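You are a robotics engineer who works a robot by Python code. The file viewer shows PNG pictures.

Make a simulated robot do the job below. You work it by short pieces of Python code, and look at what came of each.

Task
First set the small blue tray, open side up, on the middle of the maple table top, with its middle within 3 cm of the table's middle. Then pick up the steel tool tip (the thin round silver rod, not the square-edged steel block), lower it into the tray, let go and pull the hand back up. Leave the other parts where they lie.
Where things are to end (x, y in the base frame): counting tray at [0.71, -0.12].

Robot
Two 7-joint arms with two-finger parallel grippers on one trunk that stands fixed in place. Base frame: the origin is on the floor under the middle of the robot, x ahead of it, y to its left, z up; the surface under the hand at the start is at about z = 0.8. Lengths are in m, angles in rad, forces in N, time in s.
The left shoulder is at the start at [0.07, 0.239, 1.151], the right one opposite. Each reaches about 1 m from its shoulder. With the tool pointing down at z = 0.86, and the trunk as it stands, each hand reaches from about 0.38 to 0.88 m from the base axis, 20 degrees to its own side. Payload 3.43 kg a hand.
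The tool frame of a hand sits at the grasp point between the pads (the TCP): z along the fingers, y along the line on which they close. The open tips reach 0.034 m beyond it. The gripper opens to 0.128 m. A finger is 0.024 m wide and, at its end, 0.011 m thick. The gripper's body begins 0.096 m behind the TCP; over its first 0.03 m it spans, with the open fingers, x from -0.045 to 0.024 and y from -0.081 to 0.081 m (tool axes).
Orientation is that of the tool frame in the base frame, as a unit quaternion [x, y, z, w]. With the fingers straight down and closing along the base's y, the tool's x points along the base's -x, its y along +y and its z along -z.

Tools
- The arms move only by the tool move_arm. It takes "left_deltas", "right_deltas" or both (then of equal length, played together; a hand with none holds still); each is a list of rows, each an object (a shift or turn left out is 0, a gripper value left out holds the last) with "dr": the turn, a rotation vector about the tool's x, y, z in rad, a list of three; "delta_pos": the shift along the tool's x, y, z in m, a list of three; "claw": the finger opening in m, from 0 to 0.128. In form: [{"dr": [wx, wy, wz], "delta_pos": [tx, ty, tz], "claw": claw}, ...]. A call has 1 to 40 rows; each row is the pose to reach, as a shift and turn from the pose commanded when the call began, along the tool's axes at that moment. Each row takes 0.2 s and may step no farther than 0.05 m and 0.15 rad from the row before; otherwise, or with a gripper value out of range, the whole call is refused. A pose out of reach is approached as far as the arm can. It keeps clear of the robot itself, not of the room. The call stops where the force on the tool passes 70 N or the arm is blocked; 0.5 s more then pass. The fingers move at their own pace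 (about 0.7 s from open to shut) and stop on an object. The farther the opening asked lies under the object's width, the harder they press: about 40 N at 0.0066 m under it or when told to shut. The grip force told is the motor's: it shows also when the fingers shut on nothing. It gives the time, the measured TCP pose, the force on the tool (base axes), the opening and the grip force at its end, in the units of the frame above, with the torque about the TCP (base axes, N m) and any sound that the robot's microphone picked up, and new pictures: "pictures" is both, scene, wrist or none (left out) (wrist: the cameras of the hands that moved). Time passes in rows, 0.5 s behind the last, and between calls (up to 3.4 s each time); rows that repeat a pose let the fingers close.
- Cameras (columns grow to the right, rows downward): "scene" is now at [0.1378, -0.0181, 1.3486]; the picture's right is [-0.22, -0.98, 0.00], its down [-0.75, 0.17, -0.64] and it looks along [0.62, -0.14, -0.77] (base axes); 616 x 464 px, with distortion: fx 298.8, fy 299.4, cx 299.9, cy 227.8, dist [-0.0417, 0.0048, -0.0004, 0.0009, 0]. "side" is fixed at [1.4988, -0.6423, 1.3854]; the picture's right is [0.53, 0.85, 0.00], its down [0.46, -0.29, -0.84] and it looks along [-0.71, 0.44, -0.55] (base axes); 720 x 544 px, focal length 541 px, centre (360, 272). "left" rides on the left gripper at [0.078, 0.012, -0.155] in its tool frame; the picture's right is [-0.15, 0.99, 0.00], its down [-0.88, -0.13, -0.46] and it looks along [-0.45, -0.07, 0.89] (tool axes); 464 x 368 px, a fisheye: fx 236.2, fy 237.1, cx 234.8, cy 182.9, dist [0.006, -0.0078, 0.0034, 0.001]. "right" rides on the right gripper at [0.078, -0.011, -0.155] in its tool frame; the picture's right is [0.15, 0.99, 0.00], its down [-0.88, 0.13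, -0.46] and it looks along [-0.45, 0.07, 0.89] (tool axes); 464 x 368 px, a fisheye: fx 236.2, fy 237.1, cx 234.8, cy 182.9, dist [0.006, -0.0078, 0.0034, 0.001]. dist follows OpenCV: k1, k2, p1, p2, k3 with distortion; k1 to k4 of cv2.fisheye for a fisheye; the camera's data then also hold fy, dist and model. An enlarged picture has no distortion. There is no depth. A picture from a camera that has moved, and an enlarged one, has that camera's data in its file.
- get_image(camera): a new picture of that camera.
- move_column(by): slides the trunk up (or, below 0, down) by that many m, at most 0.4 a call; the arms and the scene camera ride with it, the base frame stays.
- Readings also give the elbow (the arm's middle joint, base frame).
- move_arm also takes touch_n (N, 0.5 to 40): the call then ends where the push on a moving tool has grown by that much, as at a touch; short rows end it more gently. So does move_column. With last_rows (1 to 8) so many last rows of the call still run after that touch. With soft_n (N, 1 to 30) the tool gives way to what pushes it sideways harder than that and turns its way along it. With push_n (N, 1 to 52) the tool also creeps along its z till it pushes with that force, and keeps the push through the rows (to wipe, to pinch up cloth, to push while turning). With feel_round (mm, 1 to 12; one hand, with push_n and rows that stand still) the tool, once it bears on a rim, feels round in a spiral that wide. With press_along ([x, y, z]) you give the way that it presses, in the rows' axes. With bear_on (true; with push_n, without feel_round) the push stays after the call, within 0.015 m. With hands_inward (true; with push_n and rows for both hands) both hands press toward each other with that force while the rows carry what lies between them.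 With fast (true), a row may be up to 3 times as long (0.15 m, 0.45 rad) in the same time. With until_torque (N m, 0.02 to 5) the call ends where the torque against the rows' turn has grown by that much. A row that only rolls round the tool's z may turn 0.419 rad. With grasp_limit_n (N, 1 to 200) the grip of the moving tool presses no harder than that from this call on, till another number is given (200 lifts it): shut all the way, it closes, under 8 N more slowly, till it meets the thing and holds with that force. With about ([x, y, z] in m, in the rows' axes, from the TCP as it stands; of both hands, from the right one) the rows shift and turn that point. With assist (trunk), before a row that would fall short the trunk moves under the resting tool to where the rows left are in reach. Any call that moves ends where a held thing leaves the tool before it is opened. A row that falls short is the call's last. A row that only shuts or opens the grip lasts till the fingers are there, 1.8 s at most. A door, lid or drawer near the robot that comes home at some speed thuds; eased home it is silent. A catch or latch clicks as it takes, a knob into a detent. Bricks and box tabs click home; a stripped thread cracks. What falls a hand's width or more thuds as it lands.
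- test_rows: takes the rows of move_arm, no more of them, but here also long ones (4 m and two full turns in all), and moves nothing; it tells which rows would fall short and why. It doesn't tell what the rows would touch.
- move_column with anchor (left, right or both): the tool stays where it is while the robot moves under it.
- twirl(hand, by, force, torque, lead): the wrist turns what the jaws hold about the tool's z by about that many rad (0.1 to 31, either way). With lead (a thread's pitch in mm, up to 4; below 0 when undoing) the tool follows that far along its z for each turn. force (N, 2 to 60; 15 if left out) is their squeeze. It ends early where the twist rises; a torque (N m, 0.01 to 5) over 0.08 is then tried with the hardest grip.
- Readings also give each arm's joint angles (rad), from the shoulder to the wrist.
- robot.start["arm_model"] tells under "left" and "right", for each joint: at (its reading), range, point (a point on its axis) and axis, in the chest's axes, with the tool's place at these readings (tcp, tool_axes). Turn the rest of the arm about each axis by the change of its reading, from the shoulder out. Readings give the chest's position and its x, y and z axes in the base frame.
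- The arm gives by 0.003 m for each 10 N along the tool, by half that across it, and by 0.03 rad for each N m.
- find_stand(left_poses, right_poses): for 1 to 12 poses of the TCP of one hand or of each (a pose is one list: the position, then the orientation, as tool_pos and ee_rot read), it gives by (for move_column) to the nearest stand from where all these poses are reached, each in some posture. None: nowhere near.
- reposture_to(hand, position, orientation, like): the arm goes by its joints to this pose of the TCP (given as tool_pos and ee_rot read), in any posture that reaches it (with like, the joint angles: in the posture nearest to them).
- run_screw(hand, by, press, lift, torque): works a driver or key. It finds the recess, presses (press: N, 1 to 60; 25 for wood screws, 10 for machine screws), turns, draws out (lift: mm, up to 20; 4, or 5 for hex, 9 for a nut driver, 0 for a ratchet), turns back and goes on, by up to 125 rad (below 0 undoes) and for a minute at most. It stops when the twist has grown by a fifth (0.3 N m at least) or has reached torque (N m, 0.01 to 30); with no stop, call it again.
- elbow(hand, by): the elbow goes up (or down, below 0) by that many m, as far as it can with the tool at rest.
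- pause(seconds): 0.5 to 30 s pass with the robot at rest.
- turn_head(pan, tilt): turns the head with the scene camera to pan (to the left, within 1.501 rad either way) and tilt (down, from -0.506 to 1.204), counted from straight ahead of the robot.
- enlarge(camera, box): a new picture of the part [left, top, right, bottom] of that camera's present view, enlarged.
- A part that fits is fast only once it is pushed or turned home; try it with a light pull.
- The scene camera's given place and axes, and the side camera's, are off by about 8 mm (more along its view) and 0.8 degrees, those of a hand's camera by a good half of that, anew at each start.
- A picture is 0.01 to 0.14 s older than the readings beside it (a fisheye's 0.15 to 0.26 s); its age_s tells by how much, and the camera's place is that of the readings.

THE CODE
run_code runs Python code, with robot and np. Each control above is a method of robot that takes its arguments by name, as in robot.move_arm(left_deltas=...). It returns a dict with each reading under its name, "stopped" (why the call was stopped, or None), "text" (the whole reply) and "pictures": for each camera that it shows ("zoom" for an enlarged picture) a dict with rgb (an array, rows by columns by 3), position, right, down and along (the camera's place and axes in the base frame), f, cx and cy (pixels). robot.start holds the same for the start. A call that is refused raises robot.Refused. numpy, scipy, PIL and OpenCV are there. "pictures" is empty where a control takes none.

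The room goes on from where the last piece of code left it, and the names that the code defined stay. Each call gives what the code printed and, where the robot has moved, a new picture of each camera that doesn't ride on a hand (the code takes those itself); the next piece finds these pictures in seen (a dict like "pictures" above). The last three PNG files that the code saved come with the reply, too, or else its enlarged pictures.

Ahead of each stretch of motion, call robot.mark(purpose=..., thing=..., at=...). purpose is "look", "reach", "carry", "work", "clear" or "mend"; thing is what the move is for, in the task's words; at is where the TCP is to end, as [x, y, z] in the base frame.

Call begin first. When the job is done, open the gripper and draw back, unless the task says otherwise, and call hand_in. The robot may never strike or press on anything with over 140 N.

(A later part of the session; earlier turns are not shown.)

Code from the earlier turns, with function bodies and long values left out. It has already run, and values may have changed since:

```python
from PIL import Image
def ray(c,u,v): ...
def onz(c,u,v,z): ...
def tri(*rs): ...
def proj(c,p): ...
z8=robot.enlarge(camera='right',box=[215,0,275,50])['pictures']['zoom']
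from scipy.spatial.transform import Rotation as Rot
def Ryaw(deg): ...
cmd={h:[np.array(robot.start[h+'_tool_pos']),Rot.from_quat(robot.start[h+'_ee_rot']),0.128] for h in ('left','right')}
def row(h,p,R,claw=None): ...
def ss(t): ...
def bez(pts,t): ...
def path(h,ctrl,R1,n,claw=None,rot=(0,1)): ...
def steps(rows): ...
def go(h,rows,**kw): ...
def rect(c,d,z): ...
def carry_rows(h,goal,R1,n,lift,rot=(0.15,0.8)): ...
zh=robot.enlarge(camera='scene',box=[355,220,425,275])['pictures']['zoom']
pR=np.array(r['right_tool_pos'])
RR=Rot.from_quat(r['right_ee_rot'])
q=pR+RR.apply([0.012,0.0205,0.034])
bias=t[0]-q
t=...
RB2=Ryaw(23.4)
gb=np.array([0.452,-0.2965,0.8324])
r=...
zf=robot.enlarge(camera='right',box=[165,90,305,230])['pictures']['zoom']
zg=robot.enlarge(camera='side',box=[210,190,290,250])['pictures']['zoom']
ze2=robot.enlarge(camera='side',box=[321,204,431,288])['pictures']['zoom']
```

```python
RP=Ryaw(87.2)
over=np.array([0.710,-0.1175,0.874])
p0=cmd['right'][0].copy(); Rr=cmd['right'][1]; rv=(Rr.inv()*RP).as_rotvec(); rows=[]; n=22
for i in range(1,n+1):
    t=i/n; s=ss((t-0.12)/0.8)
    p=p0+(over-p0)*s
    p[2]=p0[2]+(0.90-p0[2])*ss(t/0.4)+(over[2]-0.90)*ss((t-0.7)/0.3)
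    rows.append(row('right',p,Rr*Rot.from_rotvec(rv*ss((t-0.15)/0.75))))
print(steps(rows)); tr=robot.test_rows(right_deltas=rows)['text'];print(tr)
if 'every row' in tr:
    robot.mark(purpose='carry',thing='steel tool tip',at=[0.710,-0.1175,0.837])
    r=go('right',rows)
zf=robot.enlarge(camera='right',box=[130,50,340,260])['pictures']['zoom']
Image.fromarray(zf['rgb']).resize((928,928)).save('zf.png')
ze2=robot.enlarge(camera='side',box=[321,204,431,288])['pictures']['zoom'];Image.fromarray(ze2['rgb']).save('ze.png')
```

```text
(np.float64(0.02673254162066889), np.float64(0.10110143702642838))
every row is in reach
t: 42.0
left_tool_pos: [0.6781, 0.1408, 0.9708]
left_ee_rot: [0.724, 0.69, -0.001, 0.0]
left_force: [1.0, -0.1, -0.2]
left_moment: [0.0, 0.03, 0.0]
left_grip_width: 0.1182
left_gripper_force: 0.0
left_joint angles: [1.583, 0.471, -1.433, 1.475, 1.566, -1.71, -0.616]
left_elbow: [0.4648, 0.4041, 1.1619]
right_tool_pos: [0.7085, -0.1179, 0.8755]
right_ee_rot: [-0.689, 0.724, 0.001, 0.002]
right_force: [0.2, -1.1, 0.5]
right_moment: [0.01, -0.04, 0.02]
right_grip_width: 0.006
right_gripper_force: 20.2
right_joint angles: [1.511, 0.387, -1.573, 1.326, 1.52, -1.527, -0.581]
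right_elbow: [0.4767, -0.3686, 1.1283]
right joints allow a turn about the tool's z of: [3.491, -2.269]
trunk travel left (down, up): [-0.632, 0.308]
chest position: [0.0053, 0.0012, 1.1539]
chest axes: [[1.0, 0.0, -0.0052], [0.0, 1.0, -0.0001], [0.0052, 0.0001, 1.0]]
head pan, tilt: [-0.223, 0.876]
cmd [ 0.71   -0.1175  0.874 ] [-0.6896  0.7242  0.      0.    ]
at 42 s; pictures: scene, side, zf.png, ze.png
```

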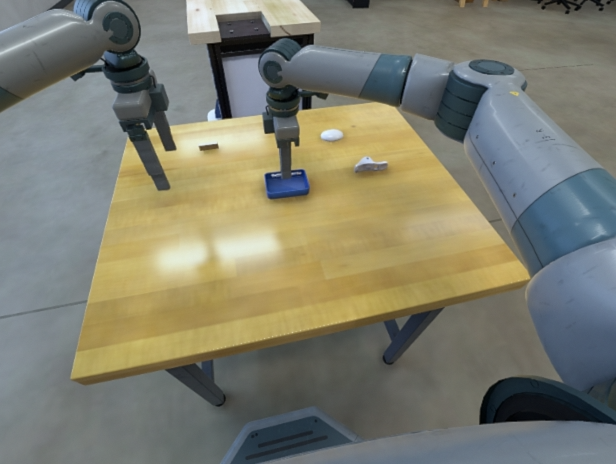

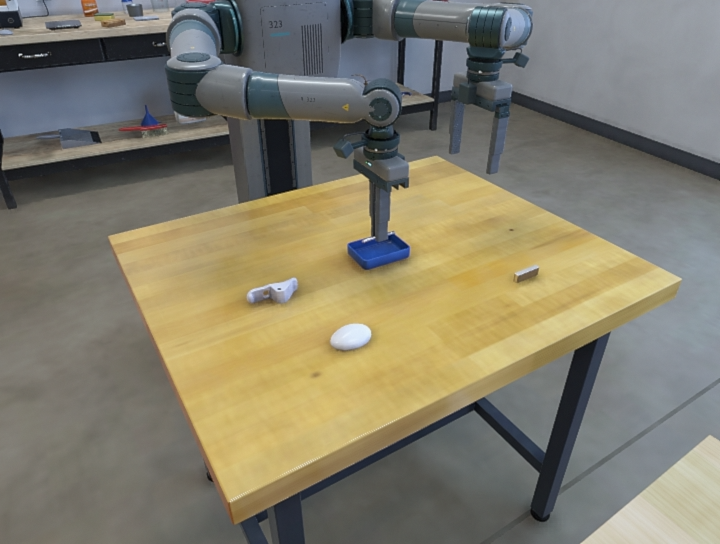

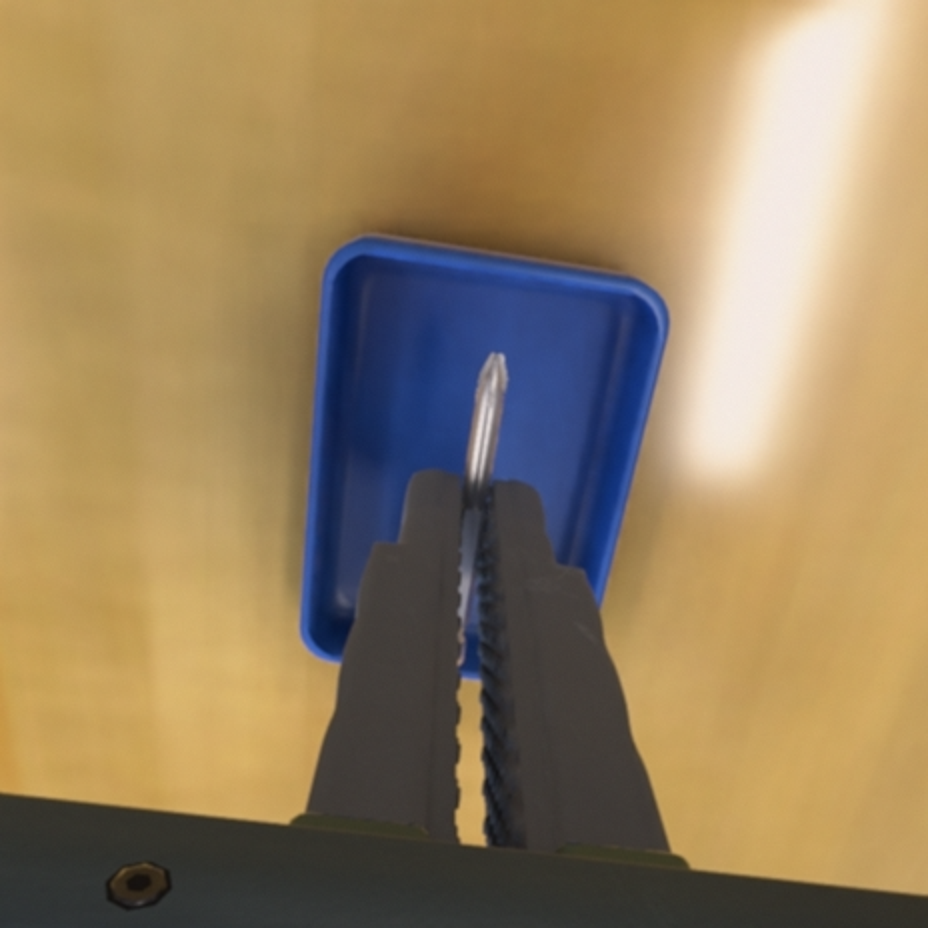

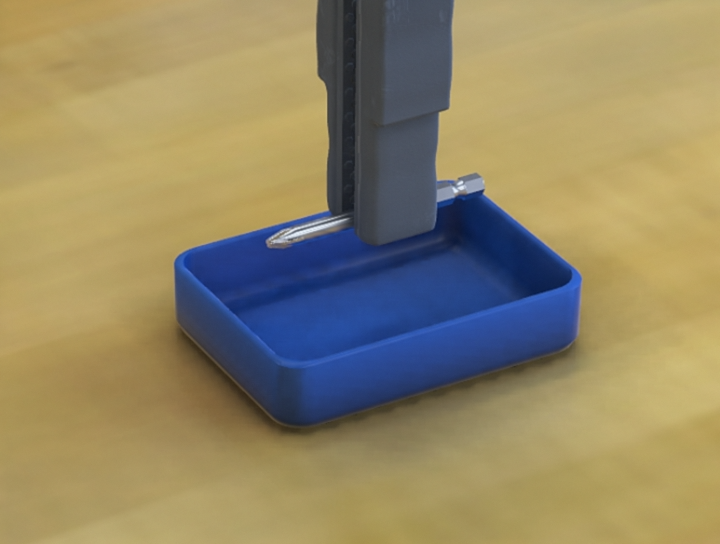

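```python
print([onz(zf,u/2,v/2,0.824) for u,v in [(323,243),(676,292),(300,655)]],onz(zf,498/2,355/2,0.8447))
r=go('right',path('right',[(0.710,-0.1175,0.8335)],RP,12),touch_n=3)
zf=robot.enlarge(camera='right',box=[130,50,340,260])['pictures']['zoom']
Image.fromarray(zf['rgb']).resize((928,928)).save('zf.png')
ze2=robot.enlarge(camera='side',box=[335,215,425,283])['pictures']['zoom'];Image.fromarray(ze2['rgb']).save('ze.png')
```

```text
[array([ 0.7464, -0.1749,  0.824 ]), array([ 0.6651, -0.1722,  0.824 ]), array([ 0.7505, -0.066 ,  0.824 ])] [ 0.7056 -0.1582  0.8447]
t: 45.1
left_tool_pos: [0.6781, 0.1407, 0.9707]
left_ee_rot: [0.724, 0.69, -0.001, 0.0]
left_force: [0.4, 0.2, 0.4]
left_moment: [0.02, 0.0, 0.01]
left_grip_width: 0.1182
left_gripper_force: 0.1
left_joint angles: [1.581, 0.471, -1.433, 1.473, 1.566, -1.71, -0.616]
left_elbow: [0.4648, 0.4041, 1.1619]
right_tool_pos: [0.7094, -0.116, 0.8383]
right_ee_rot: [-0.689, 0.724, 0.001, 0.001]
right_force: [-0.1, -0.7, 0.3]
right_moment: [-0.04, 0.01, 0.04]
right_grip_width: 0.006
right_gripper_force: 20.7
right_joint angles: [1.457, 0.379, -1.583, 1.306, 1.48, -1.485, -0.59]
right_elbow: [0.475, -0.3691, 1.1083]
right joints allow a turn about the tool's z of: [3.665, -2.269]
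trunk travel left (down, up): [-0.634, 0.306]
chest position: [0.0051, 0.0011, 1.1538]
chest axes: [[1.0, -0.0001, -0.0051], [0.0001, 1.0, -0.0001], [0.0051, 0.0001, 1.0]]
head pan, tilt: [-0.223, 0.876]
stopped in row 12 (right hand): the force on the tool changed by as much as was asked; the commanded pose now lies on the row's line, as far along as the tool got
cmd [ 0.7094 -0.116   0.8383] [-0.6894  0.7244  0.001   0.001 ]
at 45 s; pictures: scene, side, zf.png, ze.png
```

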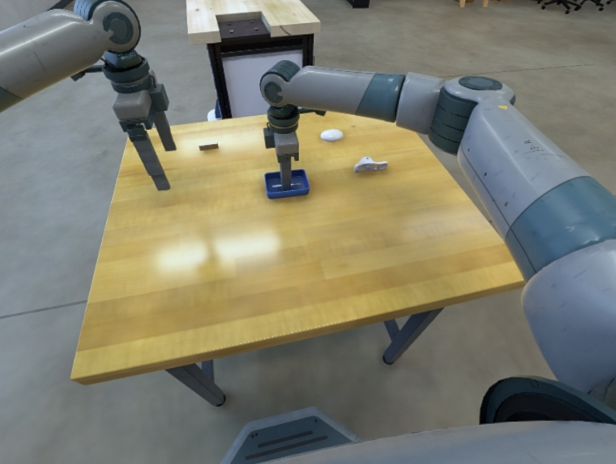

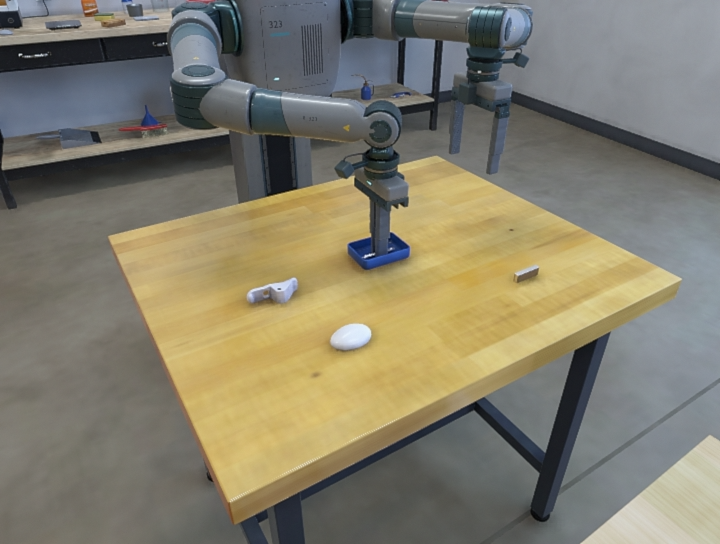

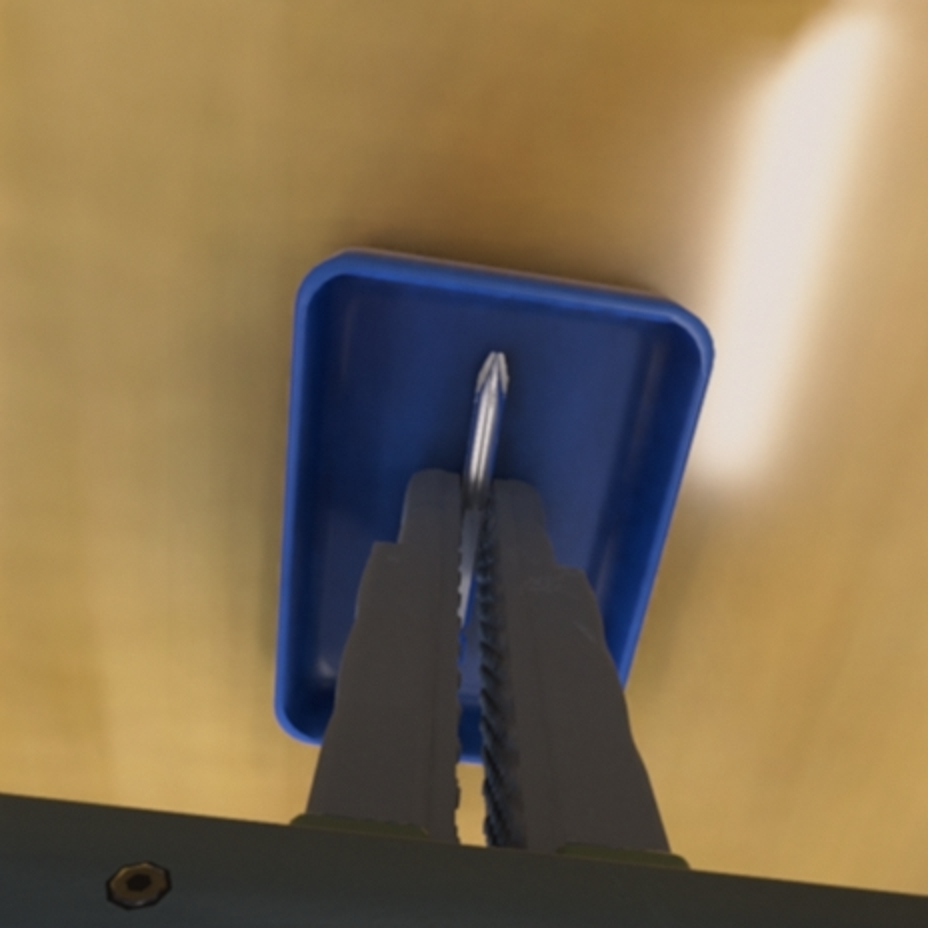

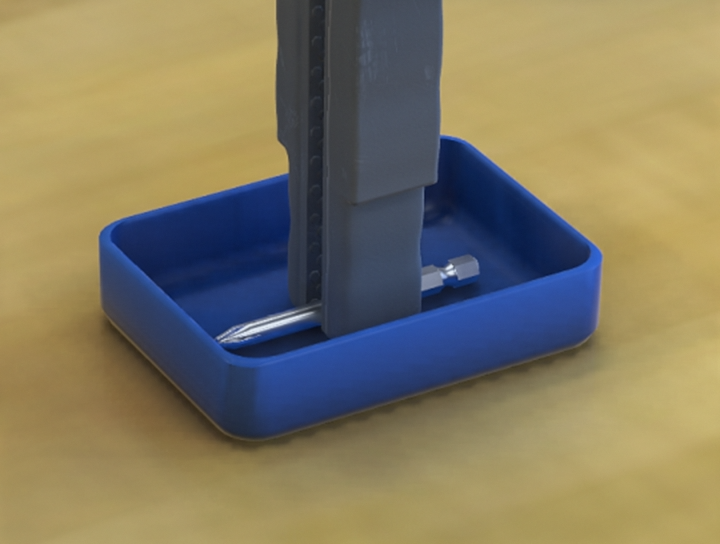

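```python
up=np.array([0.7094,-0.116,1.0])
robot.mark(purpose='clear',thing='steel tool tip',at=up.tolist())
r=go('right',[{'claw':0.024}])
if r['right_grip_width']>0.018:
    rows=path('right',[up],cmd['right'][1],12)
    for k,cw in zip(range(8,12),(0.04,0.055,0.07,0.08)): rows[k]['claw']=cw
    r=go('right',rows)
zs=robot.enlarge(camera='side',box=[335,215,425,283])['pictures']['zoom'];Image.fromarray(zs['rgb']).save('ze.png')
zt=robot.enlarge(camera='scene',box=[250,155,325,212])['pictures']['zoom'];Image.fromarray(zt['rgb']).save('zt.png')
zf=robot.enlarge(camera='right',box=[170,50,310,190])['pictures']['zoom']
Image.fromarray(zf['rgb']).resize((928,928)).save('zf.png')
```

```text
t: 46.2
left_tool_pos: [0.6781, 0.1409, 0.9709]
left_ee_rot: [0.724, 0.69, -0.001, 0.0]
left_force: [0.5, 0.0, 0.1]
left_mean force: [-0.05, -0.09, 0.05]
left_moment: [0.02, -0.01, 0.01]
left_grip_width: 0.1182
left_gripper_force: 0.0
left_joint angles: [1.583, 0.471, -1.433, 1.475, 1.566, -1.712, -0.616]
left_elbow: [0.4648, 0.4041, 1.1619]
right_tool_pos: [0.7094, -0.1165, 0.8383]
right_ee_rot: [-0.689, 0.724, 0.001, 0.001]
right_force: [0.5, 0.0, 0.7]
right_mean force: [-0.09, 0.34, 0.34]
right_moment: [0.03, 0.02, 0.0]
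right_grip_width: 0.0245
right_gripper_force: 0.1
right_joint angles: [1.457, 0.379, -1.583, 1.306, 1.482, -1.487, -0.592]
right_elbow: [0.4772, -0.3681, 1.109]
right joints allow a turn about the tool's z of: [3.665, -2.269]
trunk travel left (down, up): [-0.634, 0.306]
chest position: [0.0052, 0.0012, 1.1539]
chest axes: [[1.0, 0.0, -0.0051], [0.0, 1.0, -0.0002], [0.0051, 0.0002, 1.0]]
head pan, tilt: [-0.223, 0.876]
cmd [ 0.7094 -0.116   0.8383] [-0.6894  0.7244  0.001   0.001 ]
t: 49.2
left_tool_pos: [0.6781, 0.1408, 0.9709]
left_ee_rot: [0.724, 0.69, -0.001, 0.0]
left_force: [0.4, 0.0, -0.4]
left_moment: [0.01, -0.01, 0.0]
left_grip_width: 0.1182
left_gripper_force: 0.1
left_joint angles: [1.585, 0.471, -1.435, 1.473, 1.569, -1.71, -0.616]
left_elbow: [0.4648, 0.4041, 1.1619]
right_tool_pos: [0.7083, -0.1176, 0.9991]
right_ee_rot: [-0.689, 0.724, 0.001, 0.0]
right_force: [-1.0, 0.4, -0.2]
right_moment: [0.0, 0.0, 0.0]
right_grip_width: 0.0796
right_gripper_force: 0.0
right_joint angles: [1.66, 0.379, -1.485, 1.307, 1.618, -1.702, -0.585]
right_elbow: [0.4793, -0.3685, 1.1924]
right joints allow a turn about the tool's z of: [3.491, -2.269]
trunk travel left (down, up): [-0.634, 0.306]
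chest position: [0.0056, -0.0006, 1.1529]
chest axes: [[1.0, 0.0, -0.0051], [0.0, 1.0, -0.0002], [0.0051, 0.0002, 1.0]]
head pan, tilt: [-0.223, 0.876]
cmd [ 0.7094 -0.116   1.    ] [-0.6894  0.7244  0.001   0.001 ]
at 49 s; pictures: scene, side, ze.png, zt.png, zf.png
```

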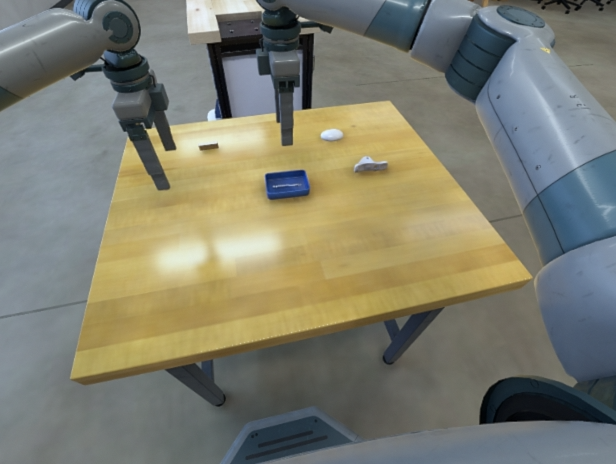

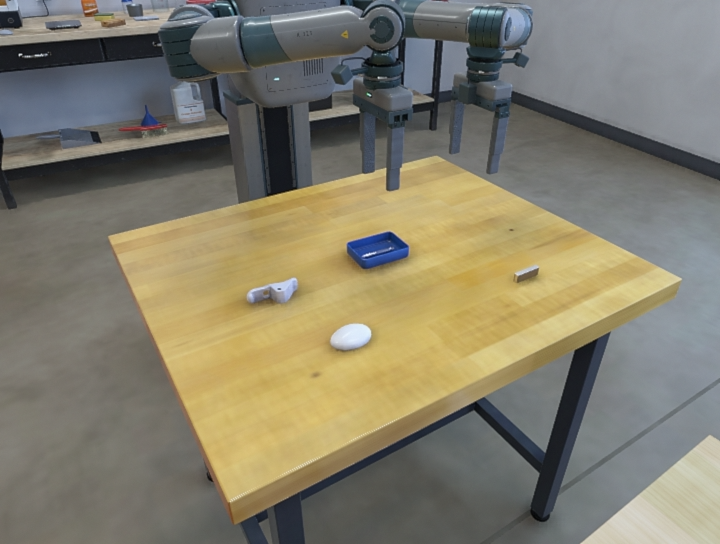

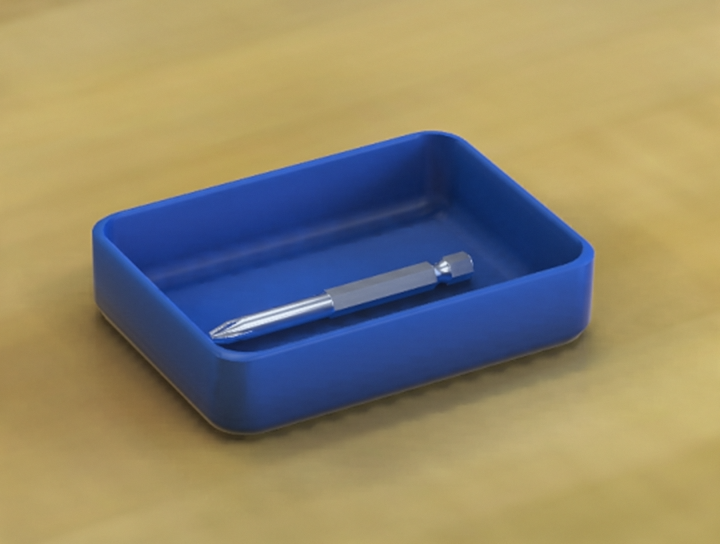

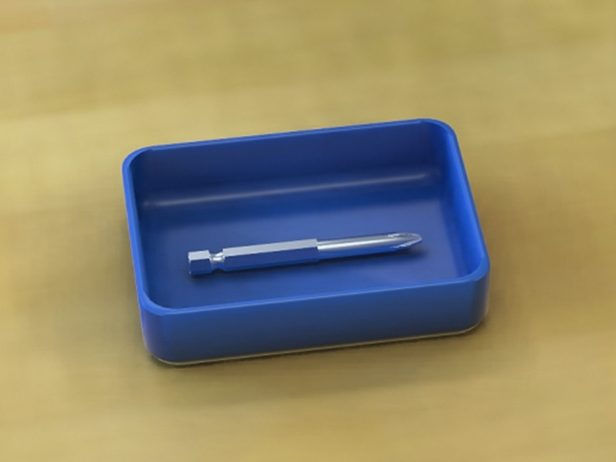

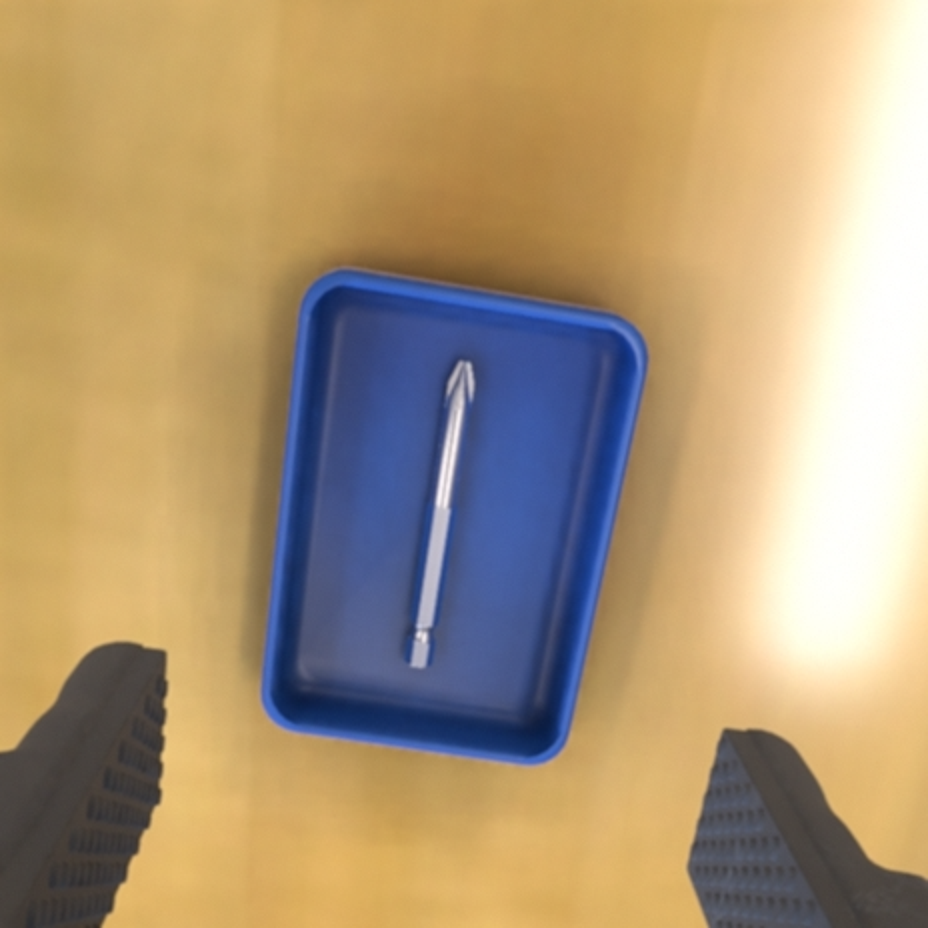

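```python
m=np.mean([onz(zf,u/2,v/2,0.824) for u,v in [(303,270),(655,328),(562,770),(259,724)]],0);print(m,np.linalg.norm(m[:2]-[0.71,-0.12]))
m=np.mean([tri(ray(zt,*a),ray(zs,*b))[0] for a,b in [((140,317),(432,126)),((495,281),(86,223)),((449,116),(226,366)),((120,150),(602,258))]],0);print(m,np.linalg.norm(m[:2]-[0.7143,-0.116]))
```

```text
[ 0.7061 -0.1202  0.824 ] 0.0038848458223948988
[ 0.7139 -0.1145  0.8333] 0.0015776479385848396
at 49 s; pictures: none, as the robot has not moved
```

Request:
hand_in()

```text
Handed in.
```

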